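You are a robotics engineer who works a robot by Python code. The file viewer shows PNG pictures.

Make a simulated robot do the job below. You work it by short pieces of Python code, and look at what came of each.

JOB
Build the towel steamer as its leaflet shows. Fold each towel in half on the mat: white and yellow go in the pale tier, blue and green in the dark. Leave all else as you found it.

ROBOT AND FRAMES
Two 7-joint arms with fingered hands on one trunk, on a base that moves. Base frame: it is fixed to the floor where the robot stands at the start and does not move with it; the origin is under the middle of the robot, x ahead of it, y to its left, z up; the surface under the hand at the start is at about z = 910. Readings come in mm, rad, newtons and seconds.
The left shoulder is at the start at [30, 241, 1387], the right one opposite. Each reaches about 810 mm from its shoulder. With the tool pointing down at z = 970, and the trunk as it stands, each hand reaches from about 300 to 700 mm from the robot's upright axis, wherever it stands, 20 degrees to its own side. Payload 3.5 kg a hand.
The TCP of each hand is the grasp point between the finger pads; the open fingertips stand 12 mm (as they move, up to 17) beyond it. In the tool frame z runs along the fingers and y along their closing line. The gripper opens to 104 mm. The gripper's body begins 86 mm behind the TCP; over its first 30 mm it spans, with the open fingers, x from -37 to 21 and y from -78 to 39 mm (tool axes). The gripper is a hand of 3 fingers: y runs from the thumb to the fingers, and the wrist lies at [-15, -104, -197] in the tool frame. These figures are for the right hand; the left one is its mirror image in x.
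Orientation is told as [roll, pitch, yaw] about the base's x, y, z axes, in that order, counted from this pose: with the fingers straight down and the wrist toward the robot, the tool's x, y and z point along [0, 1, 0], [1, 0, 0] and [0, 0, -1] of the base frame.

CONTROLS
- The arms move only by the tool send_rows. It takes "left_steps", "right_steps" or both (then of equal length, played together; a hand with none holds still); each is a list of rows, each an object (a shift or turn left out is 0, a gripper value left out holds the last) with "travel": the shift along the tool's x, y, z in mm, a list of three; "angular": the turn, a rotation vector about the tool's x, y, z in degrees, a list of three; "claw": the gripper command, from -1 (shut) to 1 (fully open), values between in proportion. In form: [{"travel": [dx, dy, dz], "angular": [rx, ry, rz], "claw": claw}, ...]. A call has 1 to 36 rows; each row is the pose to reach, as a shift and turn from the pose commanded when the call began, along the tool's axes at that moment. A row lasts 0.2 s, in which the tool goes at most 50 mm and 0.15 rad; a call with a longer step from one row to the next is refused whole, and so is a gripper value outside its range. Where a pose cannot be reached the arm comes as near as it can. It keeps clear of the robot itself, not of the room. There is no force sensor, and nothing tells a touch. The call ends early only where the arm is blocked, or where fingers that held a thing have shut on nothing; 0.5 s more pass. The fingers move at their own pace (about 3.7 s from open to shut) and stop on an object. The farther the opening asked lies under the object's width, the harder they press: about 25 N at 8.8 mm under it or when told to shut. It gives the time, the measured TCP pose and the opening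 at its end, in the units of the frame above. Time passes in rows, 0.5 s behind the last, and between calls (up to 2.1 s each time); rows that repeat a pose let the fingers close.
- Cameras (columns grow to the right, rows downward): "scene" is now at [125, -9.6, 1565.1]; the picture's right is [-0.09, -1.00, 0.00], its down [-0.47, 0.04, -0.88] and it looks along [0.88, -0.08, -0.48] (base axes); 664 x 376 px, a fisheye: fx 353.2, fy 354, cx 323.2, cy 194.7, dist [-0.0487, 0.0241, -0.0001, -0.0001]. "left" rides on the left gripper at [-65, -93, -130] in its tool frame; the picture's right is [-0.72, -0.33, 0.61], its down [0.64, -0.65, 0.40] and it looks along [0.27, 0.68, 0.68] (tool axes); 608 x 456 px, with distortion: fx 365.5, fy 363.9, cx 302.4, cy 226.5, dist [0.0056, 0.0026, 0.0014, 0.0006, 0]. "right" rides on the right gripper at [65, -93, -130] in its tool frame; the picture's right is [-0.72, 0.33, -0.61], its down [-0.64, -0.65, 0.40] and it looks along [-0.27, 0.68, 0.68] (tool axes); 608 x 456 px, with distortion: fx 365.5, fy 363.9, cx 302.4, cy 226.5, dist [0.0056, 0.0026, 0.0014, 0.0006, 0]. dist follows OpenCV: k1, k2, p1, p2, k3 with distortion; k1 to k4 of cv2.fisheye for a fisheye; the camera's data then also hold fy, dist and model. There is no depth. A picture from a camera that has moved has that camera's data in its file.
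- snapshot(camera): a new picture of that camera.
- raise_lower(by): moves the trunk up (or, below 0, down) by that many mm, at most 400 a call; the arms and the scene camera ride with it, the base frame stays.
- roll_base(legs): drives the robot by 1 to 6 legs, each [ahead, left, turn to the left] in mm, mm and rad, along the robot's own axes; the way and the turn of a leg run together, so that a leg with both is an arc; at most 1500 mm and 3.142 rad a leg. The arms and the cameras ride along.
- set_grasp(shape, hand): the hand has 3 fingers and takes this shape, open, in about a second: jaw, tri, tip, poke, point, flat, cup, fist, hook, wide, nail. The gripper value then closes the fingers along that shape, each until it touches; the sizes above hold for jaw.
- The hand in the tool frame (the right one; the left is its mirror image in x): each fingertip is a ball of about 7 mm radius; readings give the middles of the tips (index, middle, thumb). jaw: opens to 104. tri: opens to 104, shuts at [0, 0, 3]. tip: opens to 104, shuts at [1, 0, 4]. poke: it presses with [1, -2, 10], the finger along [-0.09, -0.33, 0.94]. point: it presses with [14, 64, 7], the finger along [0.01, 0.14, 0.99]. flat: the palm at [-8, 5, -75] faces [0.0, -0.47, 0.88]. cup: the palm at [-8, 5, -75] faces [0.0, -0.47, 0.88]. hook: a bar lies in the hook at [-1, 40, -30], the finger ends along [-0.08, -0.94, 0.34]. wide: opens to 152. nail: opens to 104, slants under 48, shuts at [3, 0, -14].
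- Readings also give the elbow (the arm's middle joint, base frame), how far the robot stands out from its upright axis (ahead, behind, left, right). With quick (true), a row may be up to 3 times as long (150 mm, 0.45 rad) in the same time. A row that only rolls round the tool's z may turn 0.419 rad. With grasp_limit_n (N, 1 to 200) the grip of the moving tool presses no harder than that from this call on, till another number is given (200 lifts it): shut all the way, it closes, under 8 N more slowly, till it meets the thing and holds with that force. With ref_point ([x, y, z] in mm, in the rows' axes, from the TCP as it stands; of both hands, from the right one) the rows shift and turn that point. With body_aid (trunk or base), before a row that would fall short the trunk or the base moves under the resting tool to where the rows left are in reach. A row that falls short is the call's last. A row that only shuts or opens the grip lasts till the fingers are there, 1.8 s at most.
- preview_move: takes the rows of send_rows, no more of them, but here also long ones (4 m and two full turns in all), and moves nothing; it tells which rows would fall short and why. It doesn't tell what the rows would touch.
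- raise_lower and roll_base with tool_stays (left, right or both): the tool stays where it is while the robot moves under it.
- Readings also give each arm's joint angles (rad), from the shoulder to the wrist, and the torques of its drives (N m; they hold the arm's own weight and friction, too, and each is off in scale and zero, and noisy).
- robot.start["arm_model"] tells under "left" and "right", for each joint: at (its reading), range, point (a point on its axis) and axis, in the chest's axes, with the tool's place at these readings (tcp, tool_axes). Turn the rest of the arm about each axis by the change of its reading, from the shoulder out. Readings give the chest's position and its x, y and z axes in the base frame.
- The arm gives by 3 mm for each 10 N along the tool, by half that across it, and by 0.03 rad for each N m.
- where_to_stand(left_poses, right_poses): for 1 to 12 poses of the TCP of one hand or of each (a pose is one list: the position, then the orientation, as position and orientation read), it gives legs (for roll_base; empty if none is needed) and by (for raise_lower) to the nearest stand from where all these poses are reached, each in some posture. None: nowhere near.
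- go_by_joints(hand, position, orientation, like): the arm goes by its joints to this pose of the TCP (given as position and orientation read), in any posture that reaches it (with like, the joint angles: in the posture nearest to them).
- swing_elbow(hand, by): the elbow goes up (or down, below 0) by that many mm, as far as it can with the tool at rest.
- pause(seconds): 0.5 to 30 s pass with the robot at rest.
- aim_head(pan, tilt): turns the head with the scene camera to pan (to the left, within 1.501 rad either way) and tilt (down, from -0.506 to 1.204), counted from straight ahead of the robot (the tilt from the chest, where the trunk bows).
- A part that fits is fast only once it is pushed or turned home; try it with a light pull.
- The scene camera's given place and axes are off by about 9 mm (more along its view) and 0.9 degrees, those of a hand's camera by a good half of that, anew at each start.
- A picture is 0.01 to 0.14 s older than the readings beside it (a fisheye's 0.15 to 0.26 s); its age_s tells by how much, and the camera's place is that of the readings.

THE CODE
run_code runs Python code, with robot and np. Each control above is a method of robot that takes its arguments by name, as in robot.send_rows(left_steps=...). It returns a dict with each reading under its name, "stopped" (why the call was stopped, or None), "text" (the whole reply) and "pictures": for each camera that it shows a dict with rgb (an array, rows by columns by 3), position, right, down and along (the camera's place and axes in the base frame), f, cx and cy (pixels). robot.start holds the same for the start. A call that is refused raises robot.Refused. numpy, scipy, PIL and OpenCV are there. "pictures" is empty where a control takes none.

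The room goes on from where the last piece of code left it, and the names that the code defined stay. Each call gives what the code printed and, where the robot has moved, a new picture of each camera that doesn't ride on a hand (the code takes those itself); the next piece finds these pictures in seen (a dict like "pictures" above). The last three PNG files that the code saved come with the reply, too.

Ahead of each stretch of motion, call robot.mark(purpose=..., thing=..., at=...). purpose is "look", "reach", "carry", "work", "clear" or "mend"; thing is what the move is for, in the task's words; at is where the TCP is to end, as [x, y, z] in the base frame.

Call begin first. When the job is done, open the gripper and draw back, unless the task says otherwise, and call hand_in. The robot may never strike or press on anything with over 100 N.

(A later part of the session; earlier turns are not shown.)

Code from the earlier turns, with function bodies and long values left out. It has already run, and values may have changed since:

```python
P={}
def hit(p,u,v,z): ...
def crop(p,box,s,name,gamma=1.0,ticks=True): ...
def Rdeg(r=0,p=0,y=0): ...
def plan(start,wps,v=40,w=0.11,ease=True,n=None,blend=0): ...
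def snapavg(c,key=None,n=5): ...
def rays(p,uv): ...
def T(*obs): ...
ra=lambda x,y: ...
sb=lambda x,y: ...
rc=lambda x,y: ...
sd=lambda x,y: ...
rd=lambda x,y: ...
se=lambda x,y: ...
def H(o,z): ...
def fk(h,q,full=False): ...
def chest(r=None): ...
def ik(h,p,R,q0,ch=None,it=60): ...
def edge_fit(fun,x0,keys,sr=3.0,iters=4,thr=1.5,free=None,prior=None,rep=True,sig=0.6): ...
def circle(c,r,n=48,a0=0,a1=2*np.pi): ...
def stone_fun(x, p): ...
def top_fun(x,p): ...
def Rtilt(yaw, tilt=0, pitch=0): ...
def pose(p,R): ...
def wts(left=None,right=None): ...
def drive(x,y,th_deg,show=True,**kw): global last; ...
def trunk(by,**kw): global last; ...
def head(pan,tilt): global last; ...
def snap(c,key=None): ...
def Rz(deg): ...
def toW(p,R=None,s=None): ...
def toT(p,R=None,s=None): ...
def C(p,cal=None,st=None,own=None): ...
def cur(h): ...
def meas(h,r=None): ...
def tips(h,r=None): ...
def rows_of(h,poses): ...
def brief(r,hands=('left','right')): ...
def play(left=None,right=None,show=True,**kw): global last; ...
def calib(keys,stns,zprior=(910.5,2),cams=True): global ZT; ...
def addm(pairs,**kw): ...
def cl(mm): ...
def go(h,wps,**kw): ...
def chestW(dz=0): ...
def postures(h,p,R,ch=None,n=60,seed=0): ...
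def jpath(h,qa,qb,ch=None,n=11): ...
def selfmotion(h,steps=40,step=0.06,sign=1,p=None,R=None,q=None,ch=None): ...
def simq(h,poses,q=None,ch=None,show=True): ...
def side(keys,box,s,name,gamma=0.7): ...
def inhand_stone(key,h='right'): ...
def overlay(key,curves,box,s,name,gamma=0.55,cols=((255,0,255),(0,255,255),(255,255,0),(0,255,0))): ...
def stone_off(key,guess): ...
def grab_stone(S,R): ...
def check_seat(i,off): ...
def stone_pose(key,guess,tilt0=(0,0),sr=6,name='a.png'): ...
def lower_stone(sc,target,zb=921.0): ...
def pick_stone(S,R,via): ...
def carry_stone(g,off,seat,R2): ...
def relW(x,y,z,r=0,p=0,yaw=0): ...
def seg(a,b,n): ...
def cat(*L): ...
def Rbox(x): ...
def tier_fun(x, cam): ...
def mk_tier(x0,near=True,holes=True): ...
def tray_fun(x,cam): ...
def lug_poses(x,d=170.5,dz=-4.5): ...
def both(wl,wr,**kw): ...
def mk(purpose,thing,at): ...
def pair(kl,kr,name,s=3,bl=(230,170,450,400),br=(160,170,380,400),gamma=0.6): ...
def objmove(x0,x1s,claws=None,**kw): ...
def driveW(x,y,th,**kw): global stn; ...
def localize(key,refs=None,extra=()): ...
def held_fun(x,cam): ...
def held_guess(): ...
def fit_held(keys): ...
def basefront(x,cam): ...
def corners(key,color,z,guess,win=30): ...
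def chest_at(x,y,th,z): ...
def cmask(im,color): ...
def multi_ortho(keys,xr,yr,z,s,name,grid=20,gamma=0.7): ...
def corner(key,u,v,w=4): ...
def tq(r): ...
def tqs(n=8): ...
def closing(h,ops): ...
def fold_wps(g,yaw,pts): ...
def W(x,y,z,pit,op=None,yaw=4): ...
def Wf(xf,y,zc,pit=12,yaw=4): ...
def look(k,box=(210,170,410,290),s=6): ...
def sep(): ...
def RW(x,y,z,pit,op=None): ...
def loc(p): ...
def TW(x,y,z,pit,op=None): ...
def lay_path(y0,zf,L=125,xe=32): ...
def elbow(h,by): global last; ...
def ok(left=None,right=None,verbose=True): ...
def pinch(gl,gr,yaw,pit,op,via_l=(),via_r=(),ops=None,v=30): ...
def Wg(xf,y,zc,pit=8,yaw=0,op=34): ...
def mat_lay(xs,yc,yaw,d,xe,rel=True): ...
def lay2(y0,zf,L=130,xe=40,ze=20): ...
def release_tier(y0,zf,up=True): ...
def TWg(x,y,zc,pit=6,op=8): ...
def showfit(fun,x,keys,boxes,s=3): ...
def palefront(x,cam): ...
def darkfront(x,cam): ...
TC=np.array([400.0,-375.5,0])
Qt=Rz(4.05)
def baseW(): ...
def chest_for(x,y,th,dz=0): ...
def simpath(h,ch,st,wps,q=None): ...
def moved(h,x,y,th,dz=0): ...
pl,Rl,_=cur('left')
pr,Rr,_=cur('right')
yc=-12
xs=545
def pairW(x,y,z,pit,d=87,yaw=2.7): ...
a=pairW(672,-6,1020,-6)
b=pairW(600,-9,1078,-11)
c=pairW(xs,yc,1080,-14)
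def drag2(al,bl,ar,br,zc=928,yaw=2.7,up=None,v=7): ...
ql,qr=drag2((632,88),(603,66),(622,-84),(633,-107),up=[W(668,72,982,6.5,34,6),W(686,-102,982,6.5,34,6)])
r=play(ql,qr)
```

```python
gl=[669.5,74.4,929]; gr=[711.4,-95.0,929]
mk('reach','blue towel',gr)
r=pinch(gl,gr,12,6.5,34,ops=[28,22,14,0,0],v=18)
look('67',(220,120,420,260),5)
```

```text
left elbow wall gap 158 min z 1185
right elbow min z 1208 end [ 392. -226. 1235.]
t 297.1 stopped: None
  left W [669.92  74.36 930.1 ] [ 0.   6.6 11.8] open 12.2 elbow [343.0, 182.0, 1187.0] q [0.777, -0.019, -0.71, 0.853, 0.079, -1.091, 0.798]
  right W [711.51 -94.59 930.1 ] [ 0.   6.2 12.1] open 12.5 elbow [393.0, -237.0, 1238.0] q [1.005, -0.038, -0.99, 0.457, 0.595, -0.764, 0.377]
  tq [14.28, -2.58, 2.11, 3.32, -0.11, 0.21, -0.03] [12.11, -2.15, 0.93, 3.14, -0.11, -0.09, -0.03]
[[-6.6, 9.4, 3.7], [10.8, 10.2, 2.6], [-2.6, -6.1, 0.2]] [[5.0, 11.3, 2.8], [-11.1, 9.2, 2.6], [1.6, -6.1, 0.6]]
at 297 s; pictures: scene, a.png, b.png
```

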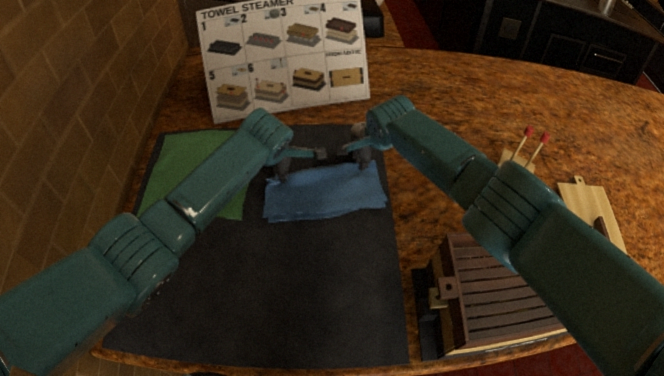

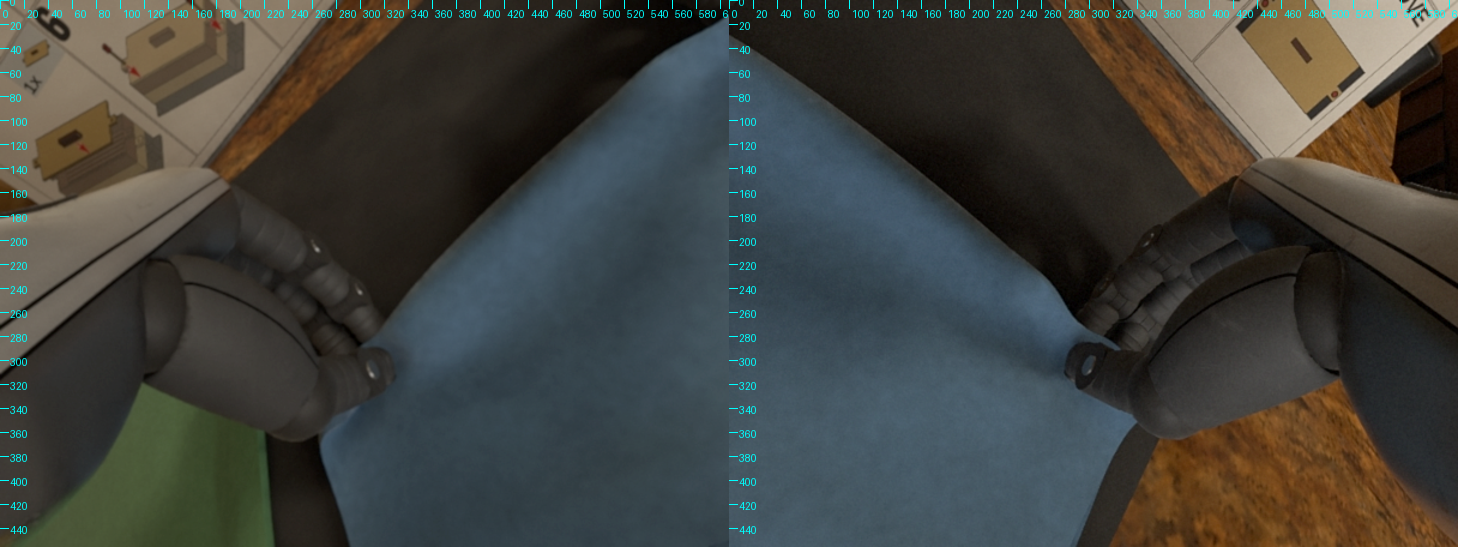

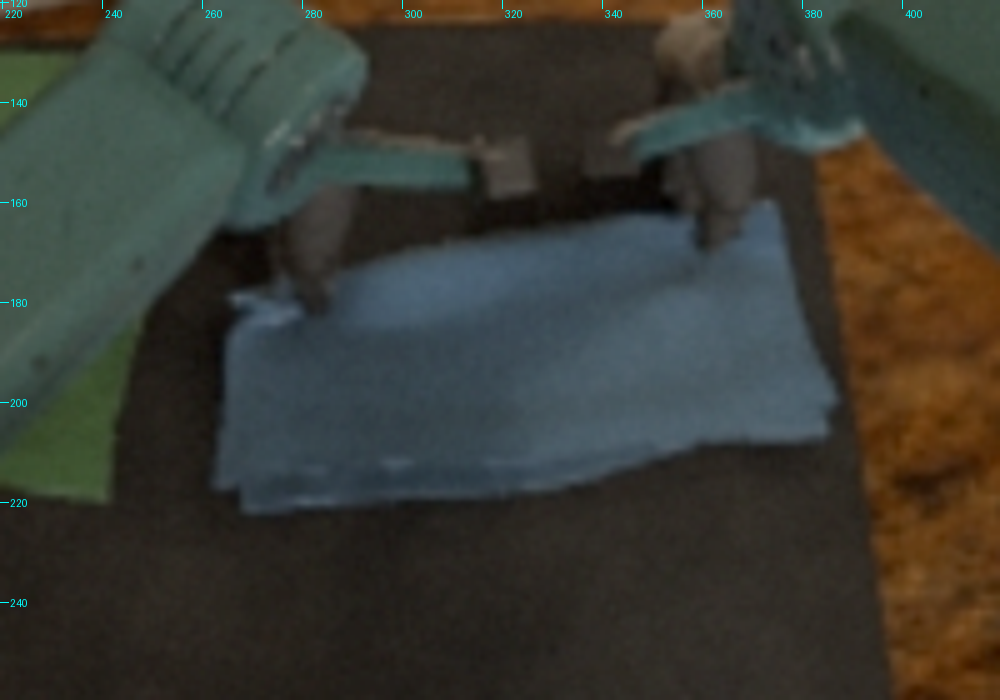

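```python
def lift_towel():
    d=sep()/2
    pl,Rl,_=cur('left'); pr,Rr,_=cur('right')
    m=(pl+pr)/2; ang=np.degrees(np.arctan2(pr[0]-pl[0],pl[1]-pr[1])); bx,by,bh=baseW()
    e=relW(452,0,1210)[0]
    f=lambda t,z,pit:pairW(m[0]+(e[0]-m[0])*t,m[1]+(e[1]-m[1])*t,z,pit,d,ang+(bh-ang)*min(1,t*1.2))
    a=f(0.35,1020,-5); b=f(0.8,1110,-14); c=f(1,1210,-22)
    return both([(pl+[-6,0,25],Rl),a[0],b[0],c[0]],[(pr+[-6,0,25],Rr),a[1],b[1],c[1]],v=22,blend=0.5)
ql,qr=lift_towel()
ok(ql,qr)
mk('carry','blue towel',qr[-1][0])
r=play(ql,qr); tq(r); print(r['left_fingertips'],r['right_fingertips'])
look('68',(200,60,460,240),4)
```

```text
left elbow wall gap 88 min z 1144
right elbow min z 1189 end [ 362. -366. 1210.]
t 300.9 stopped: None
  left W [ 545.46   70.08 1209.6 ] [ -0.1 -21.7   2.8] open 9.3 elbow [310.0, 262.0, 1163.0] q [0.653, 0.253, -0.775, 2.297, -0.112, -1.84, 0.775]
  right W [ 553.31 -103.63 1210.4 ] [  0.1 -21.7   2.7] open 5.1 elbow [358.0, -370.0, 1205.0] q [0.834, 0.401, -0.949, 2.299, 0.051, -1.845, 1.019]
  tq [11.25, -1.6, 3.39, 2.22, -0.61, 0.59, 0.0] [9.71, -1.39, 3.52, 3.26, -0.68, 0.25, -0.02]
[[-6.1, 10.9, 3.8], [10.2, 9.8, 3.6], [-1.7, -5.8, 1.3]] [[6.5, 10.1, 3.9], [-9.7, 6.4, 2.9], [0.1, -6.1, 1.2]]
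at 302 s; pictures: scene, a.png, b.png
```

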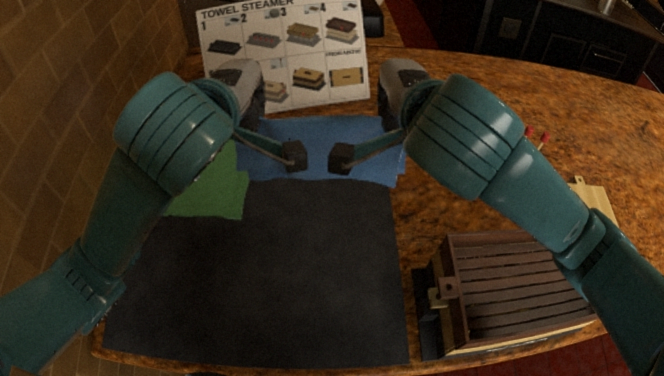

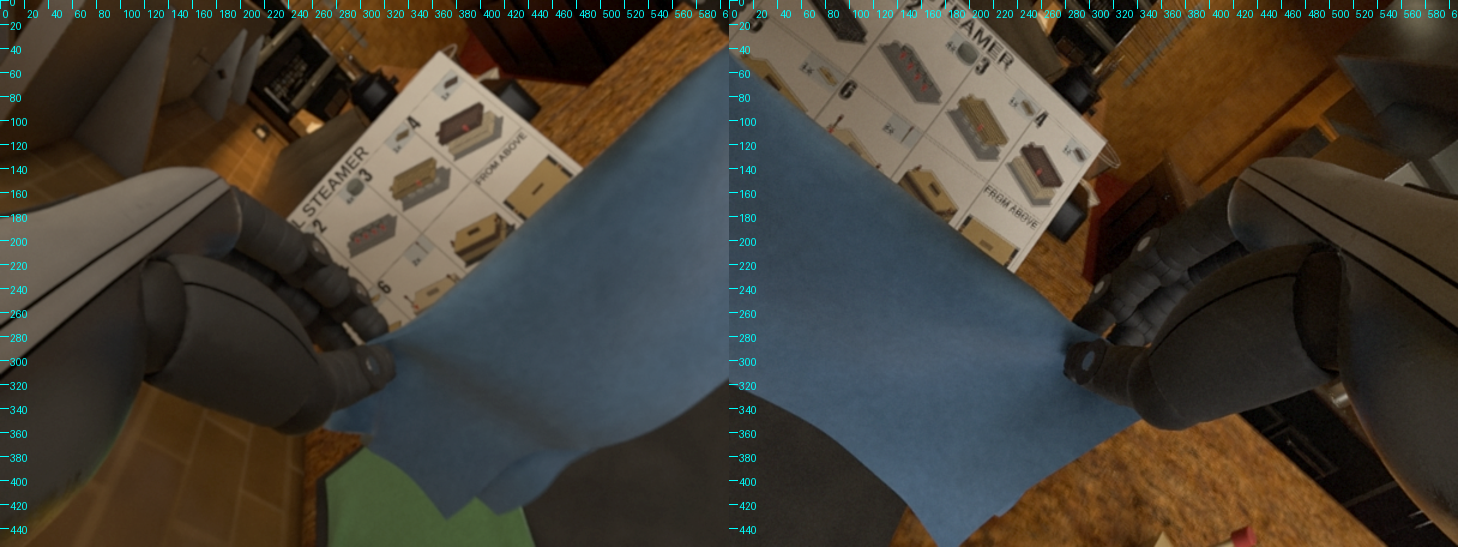

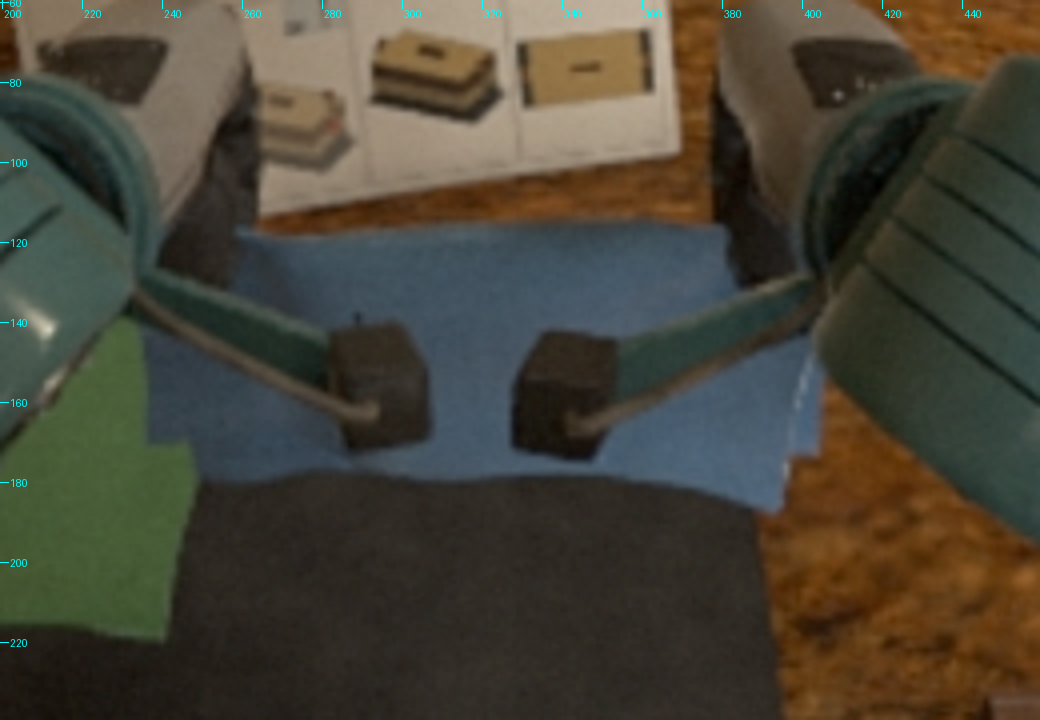

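```python
mk('carry','blue towel',TW(-50,-90,1210,-22)[0])
r=driveW(-103,-412,4.1)
look('69',(200,60,460,280),4)
localize('s69'); print(baseW())
print(loc(meas('left')[0]),loc(meas('right')[0]))
```

```text
t 305.2 stopped: None
  left W [ 338.69 -302.85 1210.2 ] [ -0.1 -21.7   3.6] open 9.3 elbow [96.0, -111.0, 1163.0] q [0.654, 0.255, -0.773, 2.299, -0.11, -1.841, 0.775]
  right W [ 348.95 -477.23 1210.2 ] [  0.1 -22.2   3.5] open 5.1 elbow [151.0, -744.0, 1205.0] q [0.831, 0.405, -0.955, 2.302, 0.04, -1.838, 1.021]
  base [-111.6, -419.0, 0.051] chest [-101.7, -417.8, 1392.1]
s69-s2 n=92 0.03; s69-s3 n=110 0.04; s69-s4 n=44 0.03; s69-s5 n=73 0.04; s69-r1 n=83 0.05; s69-r2 n=54 0.06; 
stn {12: [-0.02, 10.87, 0.82]} own {'s69': [-0.0, -0.04, -0.06, -0.04, 0.01, -0.01]}
(np.float64(-110.9388794874268), np.float64(-416.13685362419545), np.float64(3.7397336322112524))
[ -58.63   78.49 1210.2 ] [ -60.59  -96.18 1210.2 ]
at 307 s; pictures: scene, a.png, b.png
```

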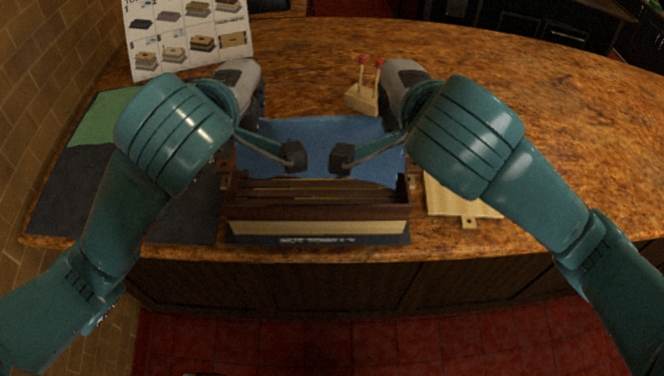

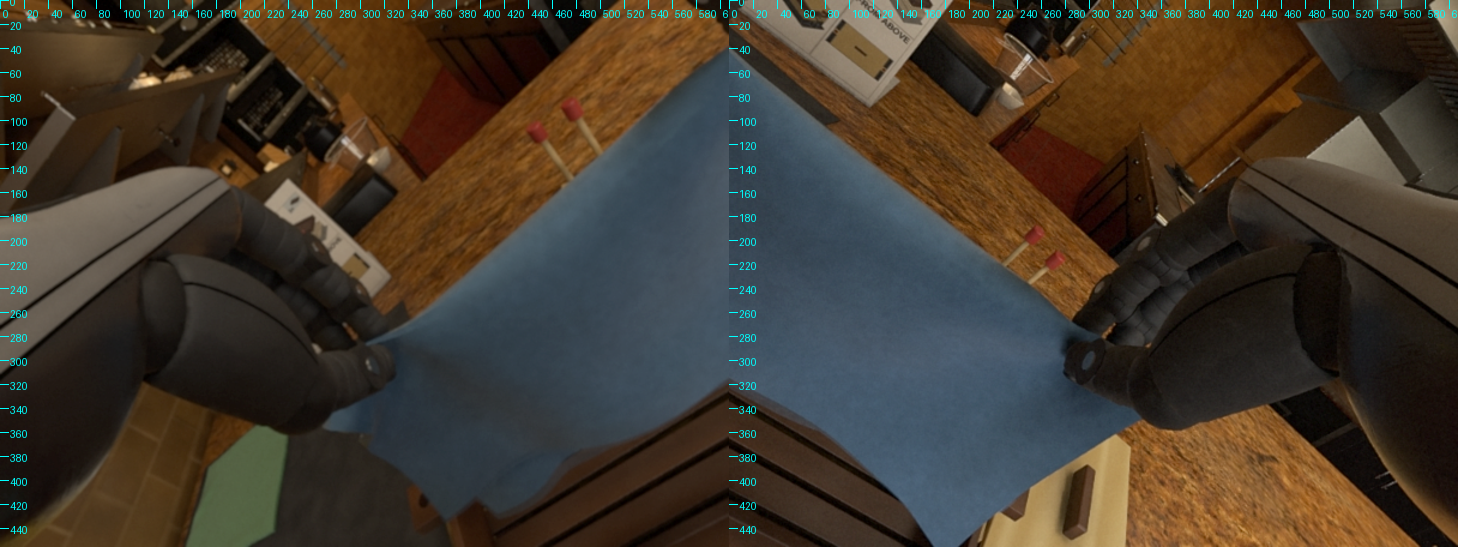

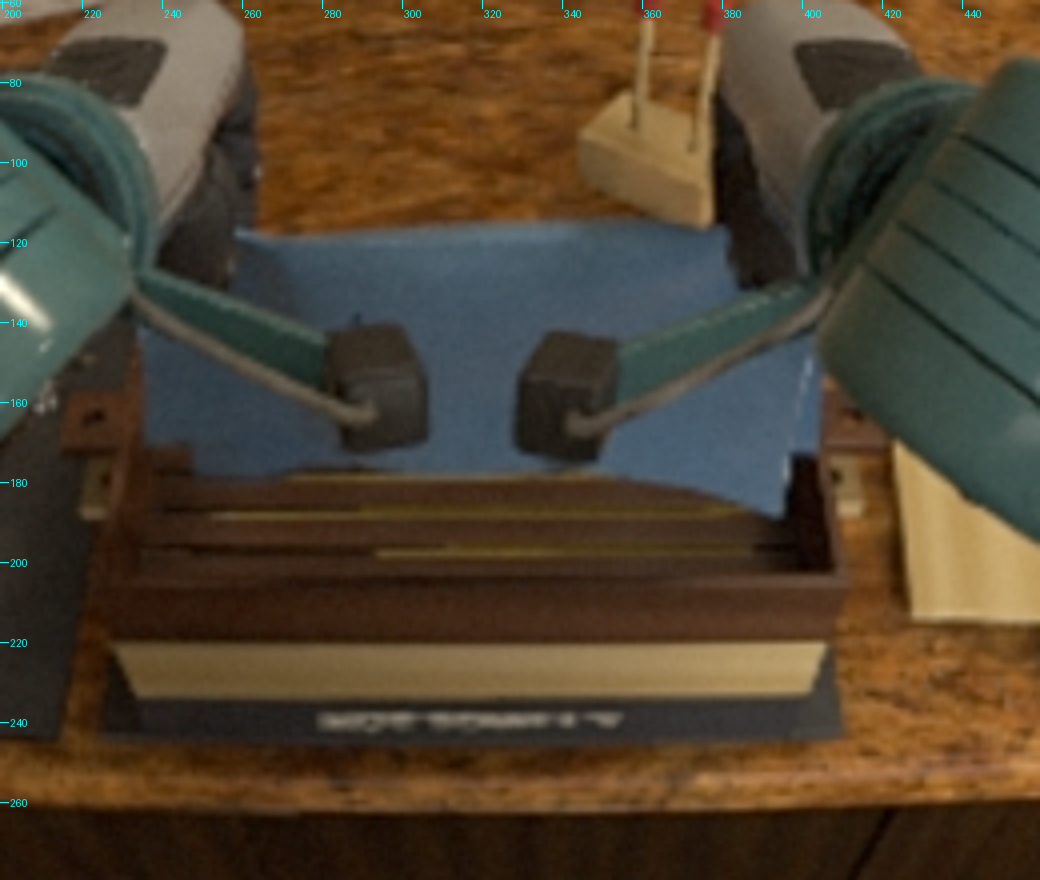

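```python
for n,a,k,b in (('L top',(236,171),'l69',(371,432)),('L bot',(248,179),'l69',(413,430)),('R top',(395,188),'r69',(172,458)),('R bot',(405,173),'r69',(227,430))):
    p,e=T(('s69',)+a,(k,)+b); print(n,loc(p),e)
crop(P['r69'],(100,300,380,456),4,'a.png',0.6)
crop(P['l69'],(260,280,560,456),4,'c.png',0.6)
```

```text
L top [ -66.17  119.5  1112.4 ] [0.8, 0.8]
L bot [ -58.51  107.04 1082.29] [0.7, 0.7]
R top [ -71.01 -125.02 1070.11] [1.9, 1.9]
R bot [ -58.78 -139.63 1096.43] [0.7, 0.7]
at 307 s; pictures: a.png, c.png
```

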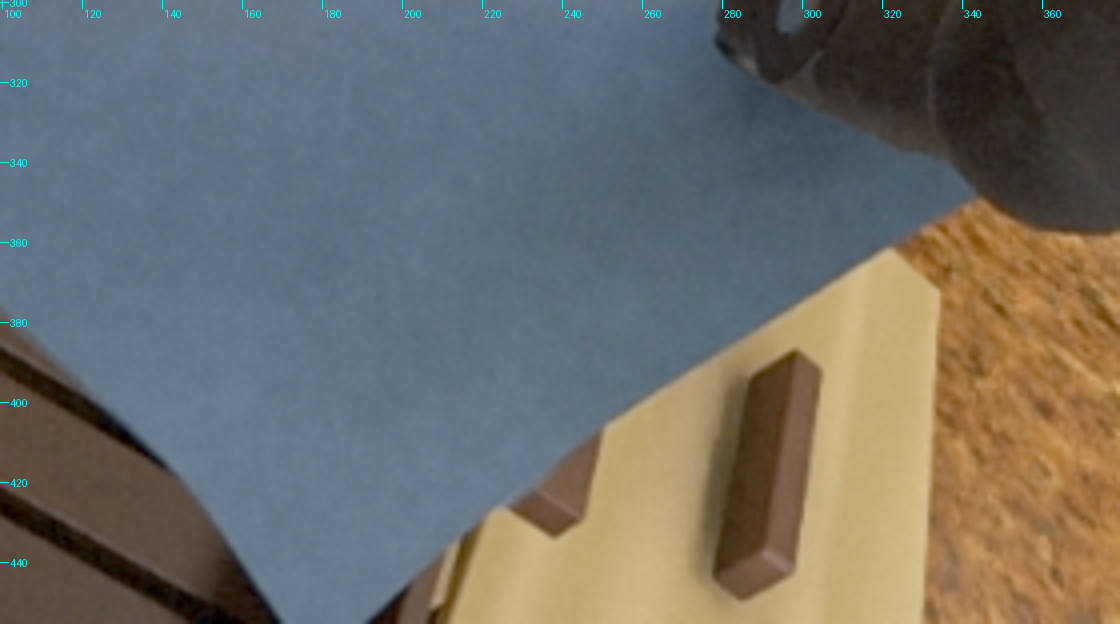

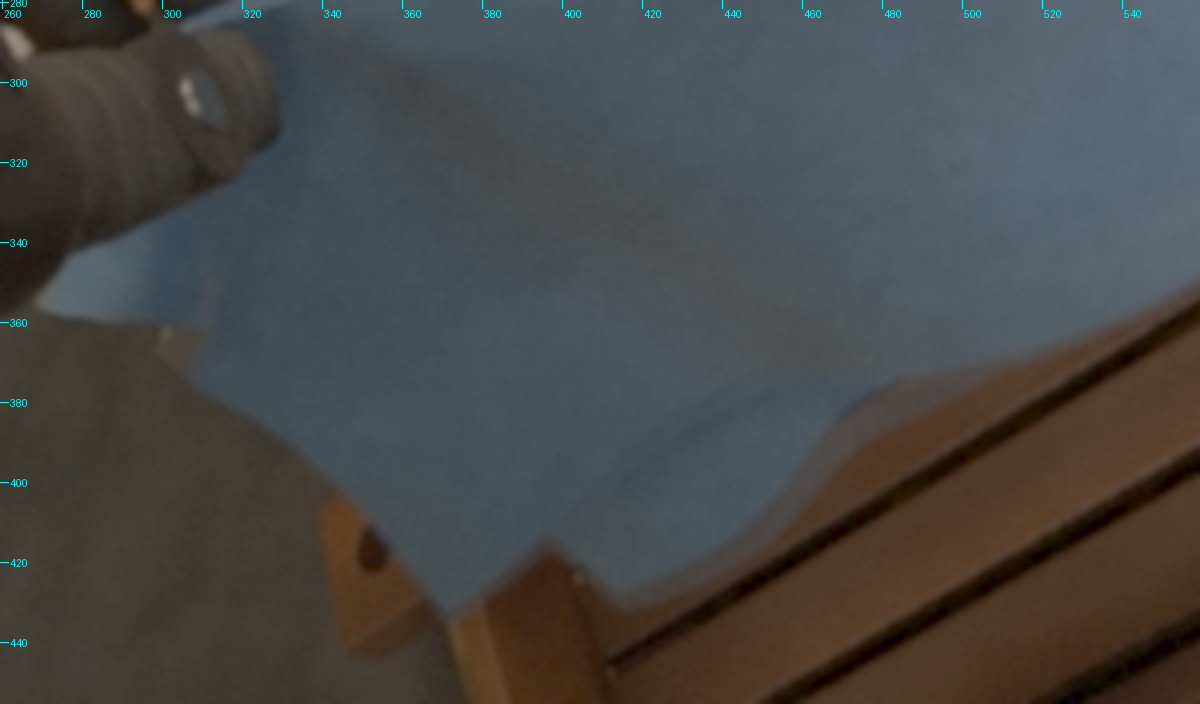

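```python
ql,qr=lay2(0.5,1006.8,126,41,20)
ok(ql,qr)
mk('carry','blue towel',qr[-1][0])
r=play(ql,qr); tq(r); print(loc(meas('left')[0]),loc(meas('right')[0]))
look('70',(200,120,460,280),4)
```

```text
left elbow wall gap 437 min z 1141
right elbow min z 1179 end [ 149. -706. 1186.]
t 311.7 stopped: None
  left W [ 434.54 -284.64 1026.6 ] [-0.  -8.2  4.3] open 9.3 elbow [87.0, -120.0, 1154.0] q [0.607, 0.225, -0.749, 1.571, 0.012, -1.272, 0.784]
  right W [ 447.03 -458.78 1027.6 ] [ 0.2 -8.   3.9] open 4.2 elbow [144.0, -712.0, 1186.0] q [0.775, 0.298, -1.007, 1.529, 0.14, -1.251, 0.983]
  tq [12.29, -1.17, 3.27, 3.4, -0.46, 0.56, -0.13] [10.43, -0.78, 3.02, 3.86, -0.47, 0.14, -0.03]
[  40.87   88.19 1026.6 ] [  41.03  -86.39 1027.6 ]
at 312 s; pictures: scene, a.png, b.png
```

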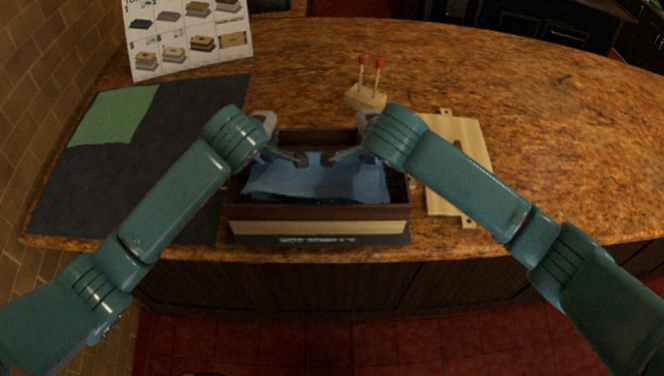

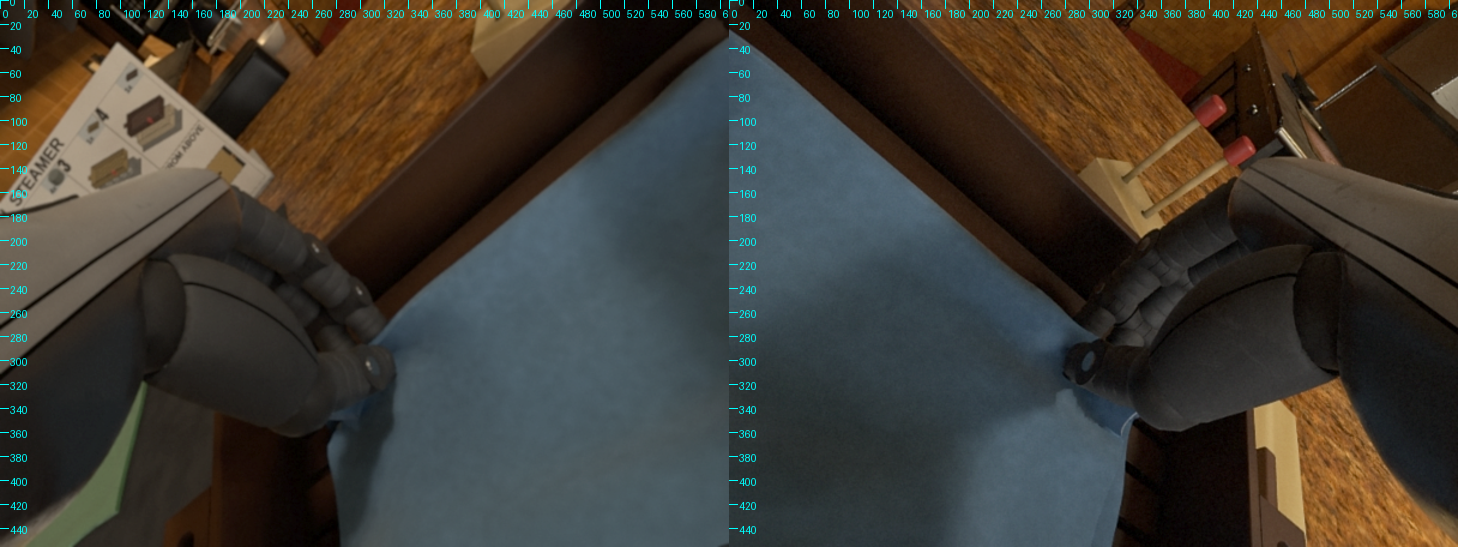

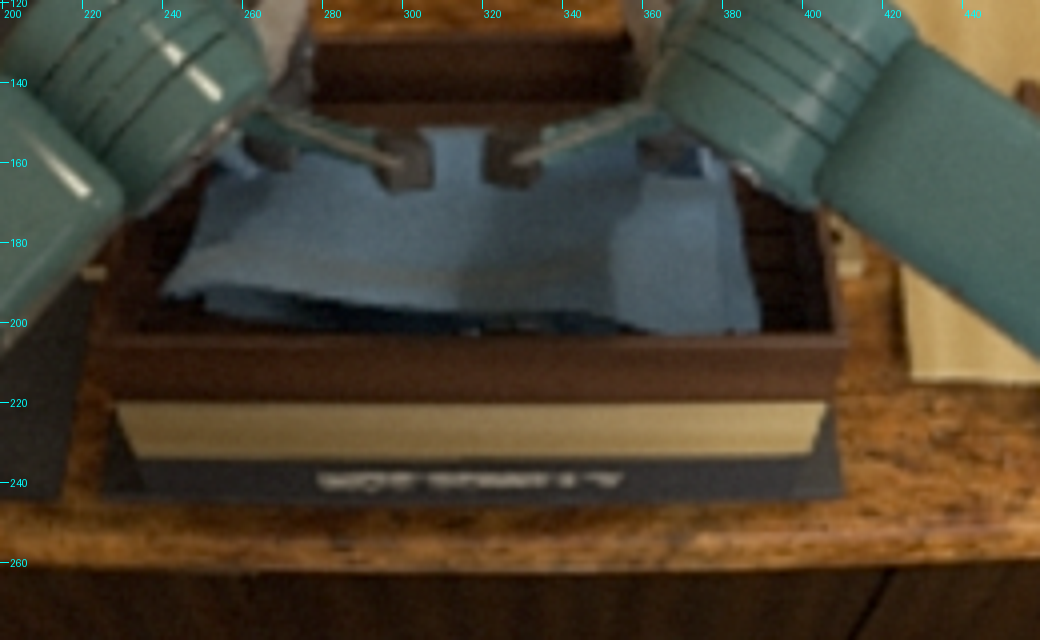

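```python
def release_tier(zf,xb=-8):
    out=[]
    for h,s in (('left',1),('right',-1)):
        p,R,c=cur(h); l=loc(p)
        q=[(p,R,cl(18)),(p,R,cl(30)),(p,R,cl(30))]
        q+=plan(q[-1],[TW(l[0]-2,l[1],l[2]+24,-6),TW(xb,l[1],zf+88,6)],v=18,blend=0.4)
        out.append(q)
    return out
ql,qr=release_tier(1006.8,-14)
ok(ql,qr)
mk('clear','blue towel',qr[-1][0])
r=play(ql,qr); tq(r)
look('71',(200,120,460,280),4)
multi_ortho(['l71','r71','s71'],(300,500),(-540,-210),1015,3,'d.png')
```

```text
left elbow wall gap 465 min z 1154
right elbow min z 1186 end [ 169. -708. 1210.]
t 315.4 stopped: None
  left W [ 380.29 -288.81 1094.  ] [-0.   5.9  4. ] open 27.8 elbow [112.0, -121.0, 1174.0] q [0.712, 0.211, -0.675, 1.756, 0.253, -1.735, 0.714]
  right W [ 392.27 -462.56 1094.5 ] [0.2 5.9 4.3] open 31.4 elbow [163.0, -714.0, 1207.0] q [0.866, 0.298, -0.902, 1.721, 0.424, -1.658, 0.897]
  tq [13.92, -1.64, 3.73, 3.24, -0.24, 0.41, -0.04] [11.71, -1.74, 3.64, 3.69, -0.47, 0.25, -0.01]
at 315 s; pictures: scene, a.png, b.png, d.png
```

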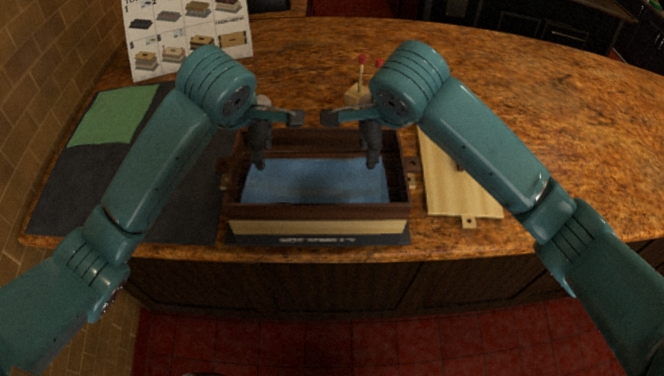

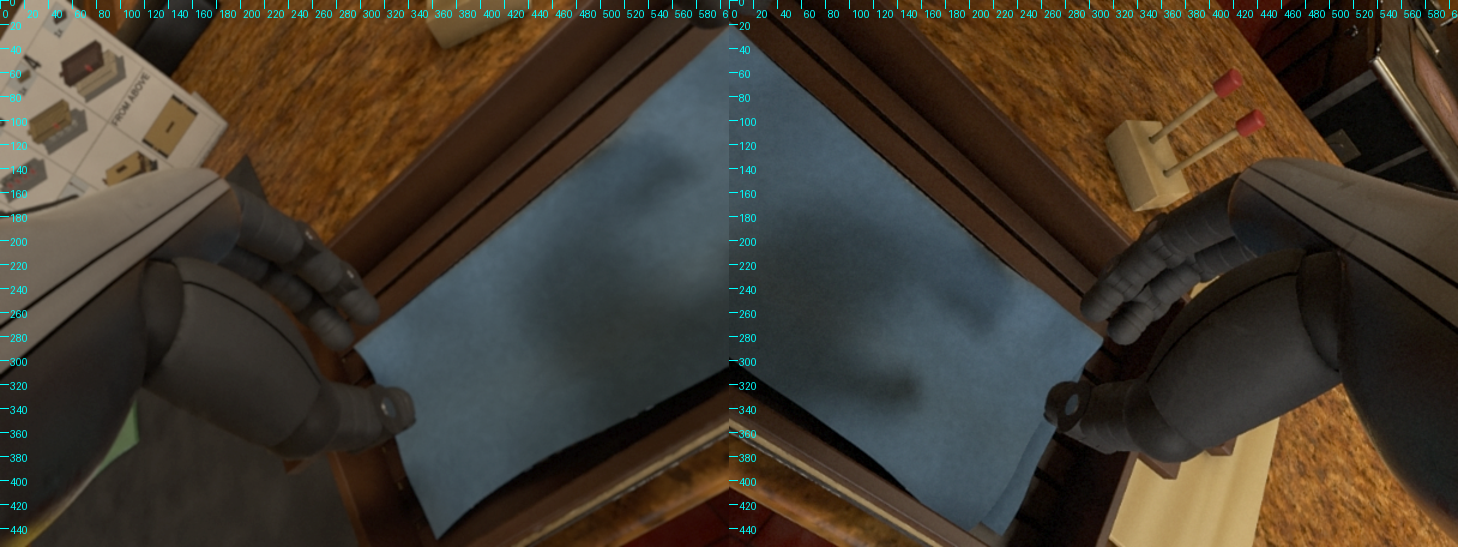

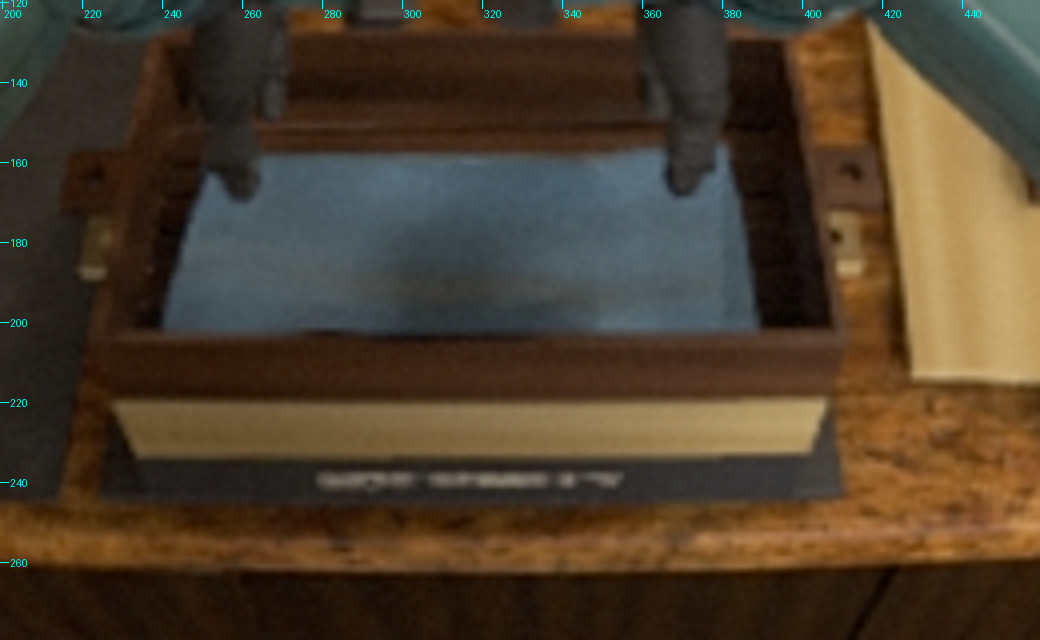

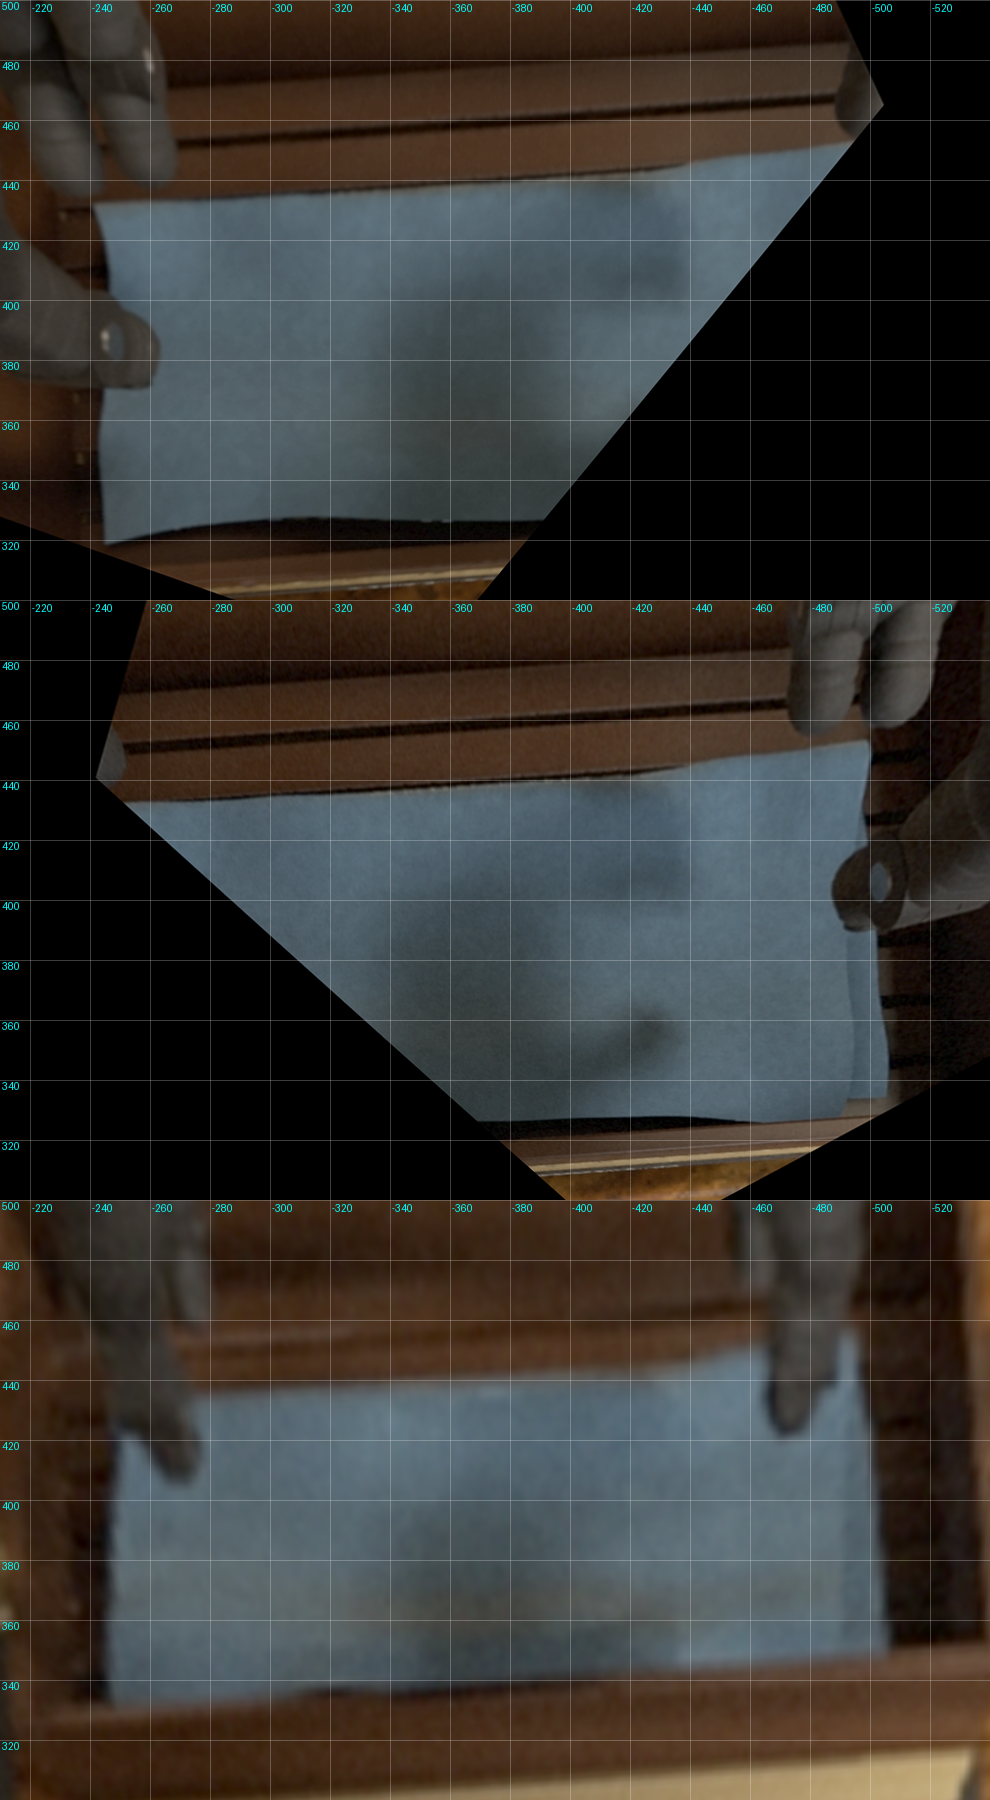

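```python
snapavg('left','l71',6); snapavg('right','r71',6); snapavg('scene','s71',6)
crop(P['l71'],(330,260,608,456),4,'a.png',0.45)
crop(P['r71'],(0,260,280,456),4,'b.png',0.45)
crop(P['s70'],(225,160,410,215),7,'c.png',0.5)
```

```text
at 315 s; pictures: a.png, b.png, c.png
```

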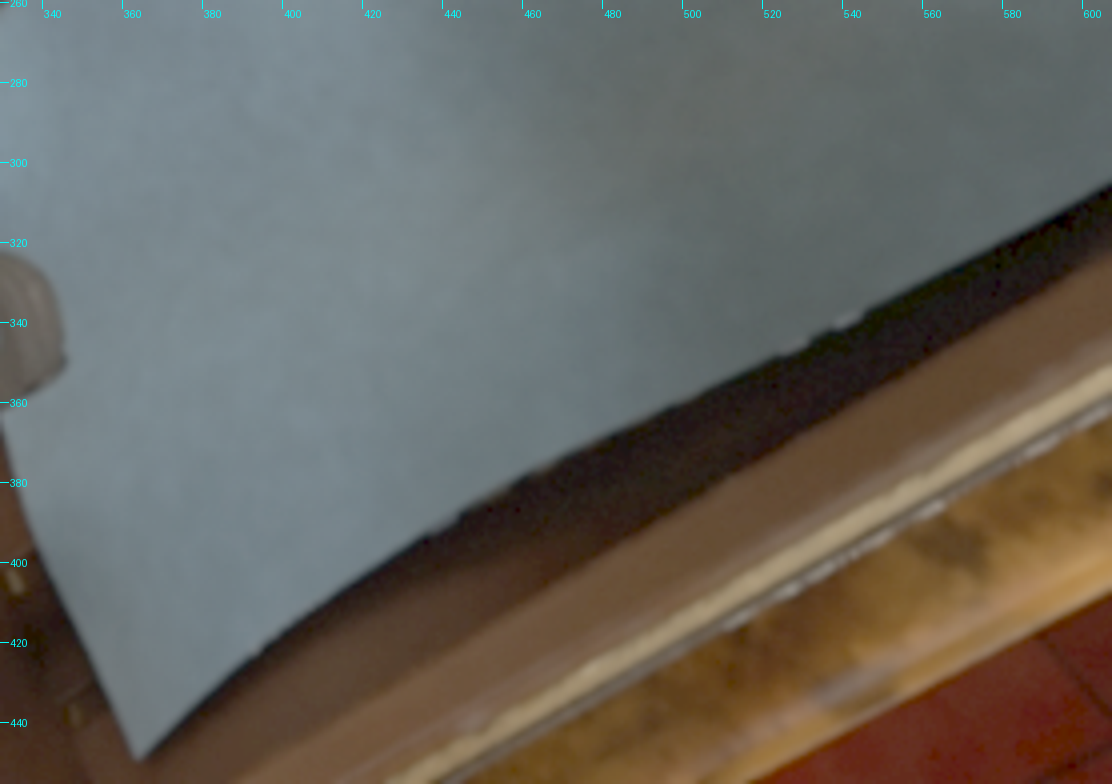

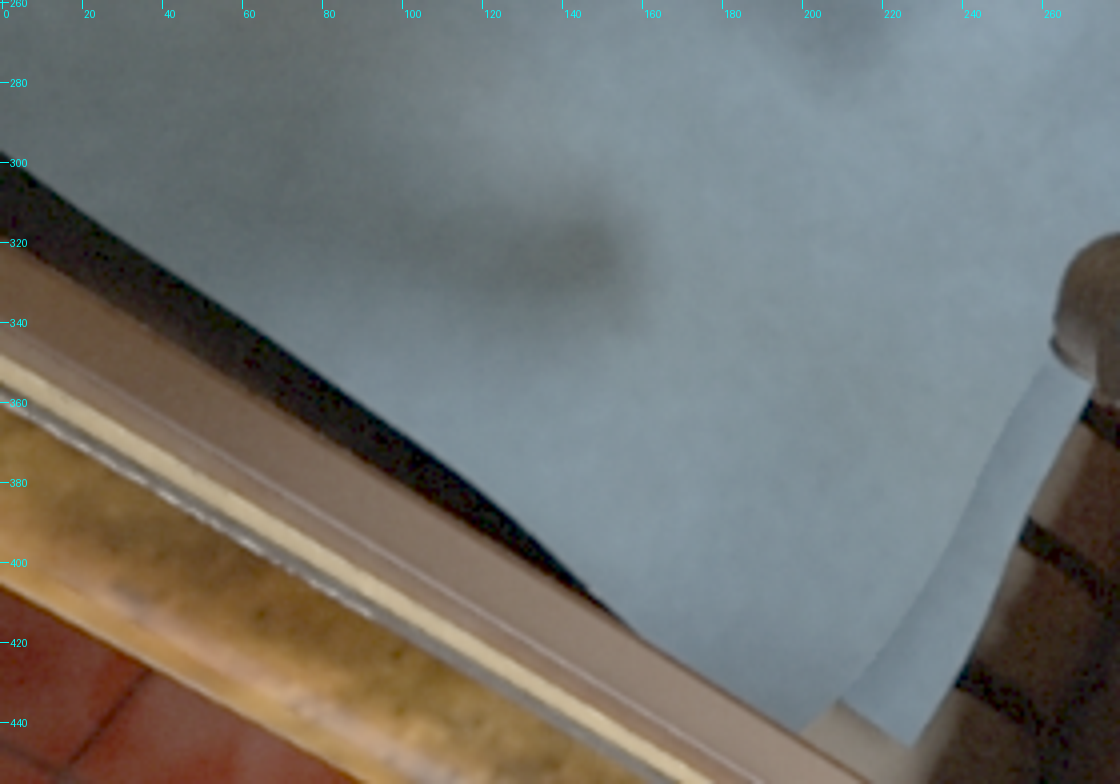

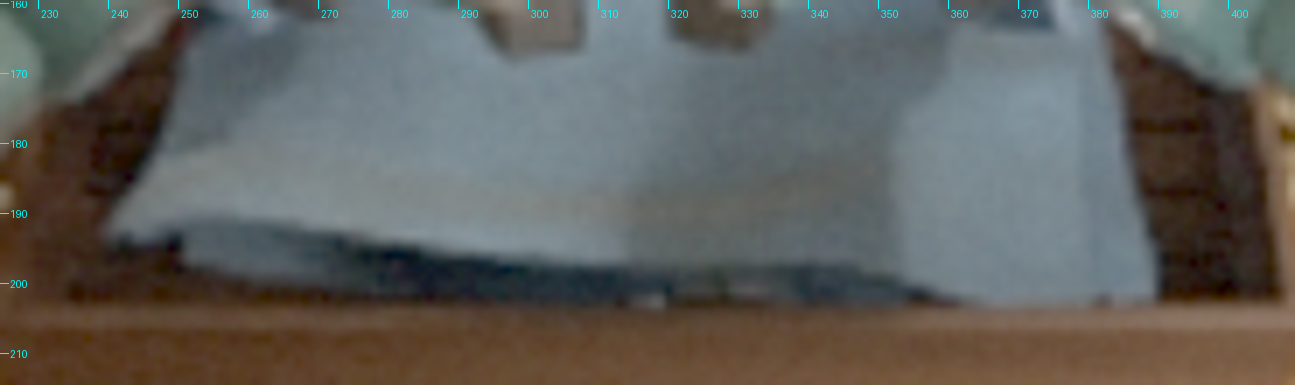

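```python
crop(P['s71'],(225,165,410,215),7,'c.png',0.5)
hl=[(363.5,449),(380,433),(400,417),(440,392),(480,369),(520,350),(560,331),(600,309)]
hr=[(0,297),(40,327),(80,354),(120,385),(158,418)]
print(loc(C('l71')['position']),loc(C('r71')['position']),loc(C('s71')['position']))
for z in (1015,1025,1035,1045):
    print(z,'L',[tuple(loc(hit(C('l71'),u,v,z))[:2].round()) for u,v in hl][3:],)
    print(z,'R',[tuple(loc(hit(C('r71'),u,v,z))[:2].round()) for u,v in hr][:3])
    print(z,'S',[tuple(loc(hit(C('s71'),u,v,z))[:2].round()) for u,v in [(280,201.5),(300,201.5),(320,202)]])
print('s70 bottom corner',loc(hit(C('s70'),250.5,197,1011)),loc(hit(C('s70'),270,200.5,1011)),loc(hit(C('s70'),325,200,1011)))
print('R bottom corner',loc(hit(C('r71'),227,446,1011)))
```

```text
[ -96.83   20.21 1235.15] [ -97.61  -19.   1230.11] [-396.28  -12.61 1514.84]
1015 L [(np.float64(-68.0), np.float64(79.0)), (np.float64(-69.0), np.float64(55.0)), (np.float64(-71.0), np.float64(33.0)), (np.float64(-73.0), np.float64(13.0)), (np.float64(-74.0), np.float64(-7.0))]
1015 R [(np.float64(-73.0), np.float64(12.0)), (np.float64(-74.0), np.float64(-10.0)), (np.float64(-75.0), np.float64(-32.0))]
1015 S [(np.float64(-57.0), np.float64(62.0)), (np.float64(-57.0), np.float64(28.0)), (np.float64(-59.0), np.float64(-7.0))]
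1025 L [(np.float64(-69.0), np.float64(77.0)), (np.float64(-70.0), np.float64(53.0)), (np.float64(-72.0), np.float64(32.0)), (np.float64(-74.0), np.float64(13.0)), (np.float64(-75.0), np.float64(-6.0))]
1025 R [(np.float64(-74.0), np.float64(10.0)), (np.float64(-75.0), np.float64(-10.0)), (np.float64(-76.0), np.float64(-31.0))]
1025 S [(np.float64(-64.0), np.float64(61.0)), (np.float64(-64.0), np.float64(27.0)), (np.float64(-65.0), np.float64(-7.0))]
1035 L [(np.float64(-71.0), np.float64(74.0)), (np.float64(-71.0), np.float64(51.0)), (np.float64(-73.0), np.float64(32.0)), (np.float64(-75.0), np.float64(13.0)), (np.float64(-76.0), np.float64(-4.0))]
1035 R [(np.float64(-75.0), np.float64(9.0)), (np.float64(-77.0), np.float64(-11.0)), (np.float64(-77.0), np.float64(-31.0))]
1035 S [(np.float64(-71.0), np.float64(59.0)), (np.float64(-71.0), np.float64(26.0)), (np.float64(-72.0), np.float64(-7.0))]
1045 L [(np.float64(-72.0), np.float64(71.0)), (np.float64(-73.0), np.float64(50.0)), (np.float64(-75.0), np.float64(31.0)), (np.float64(-76.0), np.float64(14.0)), (np.float64(-77.0), np.float64(-3.0))]
1045 R [(np.float64(-76.0), np.float64(7.0)), (np.float64(-78.0), np.float64(-11.0)), (np.float64(-78.0), np.float64(-30.0))]
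1045 S [(np.float64(-78.0), np.float64(58.0)), (np.float64(-78.0), np.float64(25.0)), (np.float64(-79.0), np.float64(-7.0))]
s70 bottom corner [ -44.74  116.56 1011.  ] [ -52.29   80.68 1011.  ] [ -51.59  -15.26 1011.  ]
R bottom corner [ -73.94 -126.64 1011.  ]
at 315 s; pictures: c.png
```

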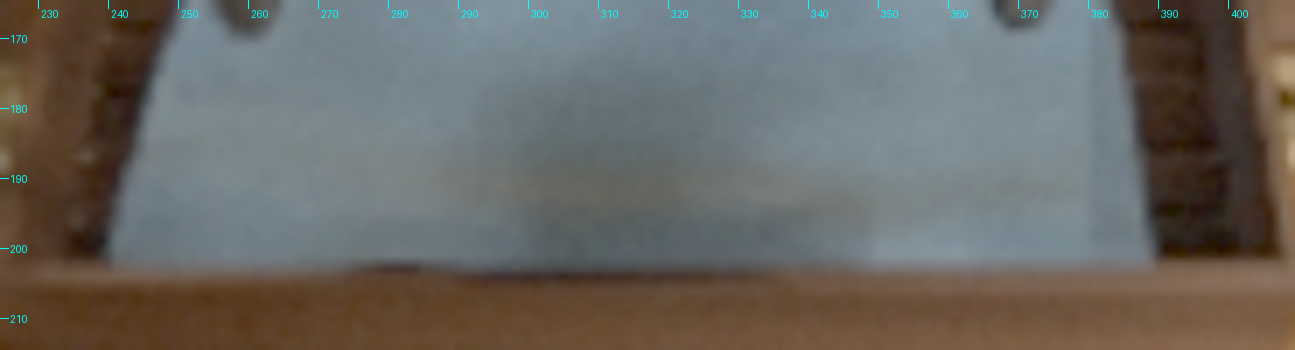

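```python
def TWg(x,y,zc,pit=6,op=8):
    p=TC+Qt@[x,y,zc]; return Wg(p[0],p[1],p[2],pit,4.05,op)
out=[]
zc=1019.8
for h,y in (('left',84),('right',-84)):
    q=go(h,[TWg(8,y,1046,3),TWg(8,y,1030,3)],v=18,blend=0.4,n=7)
    q+=[TWg(8,y,z,3) for z in (1023,zc,zc)]
    q+=plan(q[-1],[TWg(49,y,zc,0)],v=7); q+=[q[-1]]
    q+=plan(q[-1],[TWg(47,y,1042,0),TW(-8,y*87/84,1096,6,30)],v=22,blend=0.4)
    out.append(q)
ql,qr=out
ok(ql,qr)
mk('mend','blue towel',TWg(49,-84,zc,0)[0])
r=play(ql,qr); tq(r)
look('72',(200,120,460,280),4)
multi_ortho(['l72','r72','s72'],(300,500),(-540,-210),1015,3,'d.png')
```

```text
left elbow wall gap 466 min z 1154
right elbow min z 1184 end [ 171. -704. 1210.]
t 321.2 stopped: None
  left W [ 386.1  -288.83 1095.  ] [-0.1  6.1  4.2] open 27.2 elbow [117.0, -119.0, 1181.0] q [0.74, 0.222, -0.696, 1.726, 0.279, -1.719, 0.731]
  right W [ 398.37 -462.47 1096.1 ] [0.2 5.8 4.4] open 26.9 elbow [165.0, -711.0, 1209.0] q [0.871, 0.29, -0.892, 1.695, 0.422, -1.648, 0.88]
  tq [13.94, -1.34, 3.35, 2.92, -0.41, 0.45, -0.05] [11.94, -1.84, 3.82, 3.79, -0.44, 0.29, -0.03]
at 321 s; pictures: scene, a.png, b.png, d.png
```

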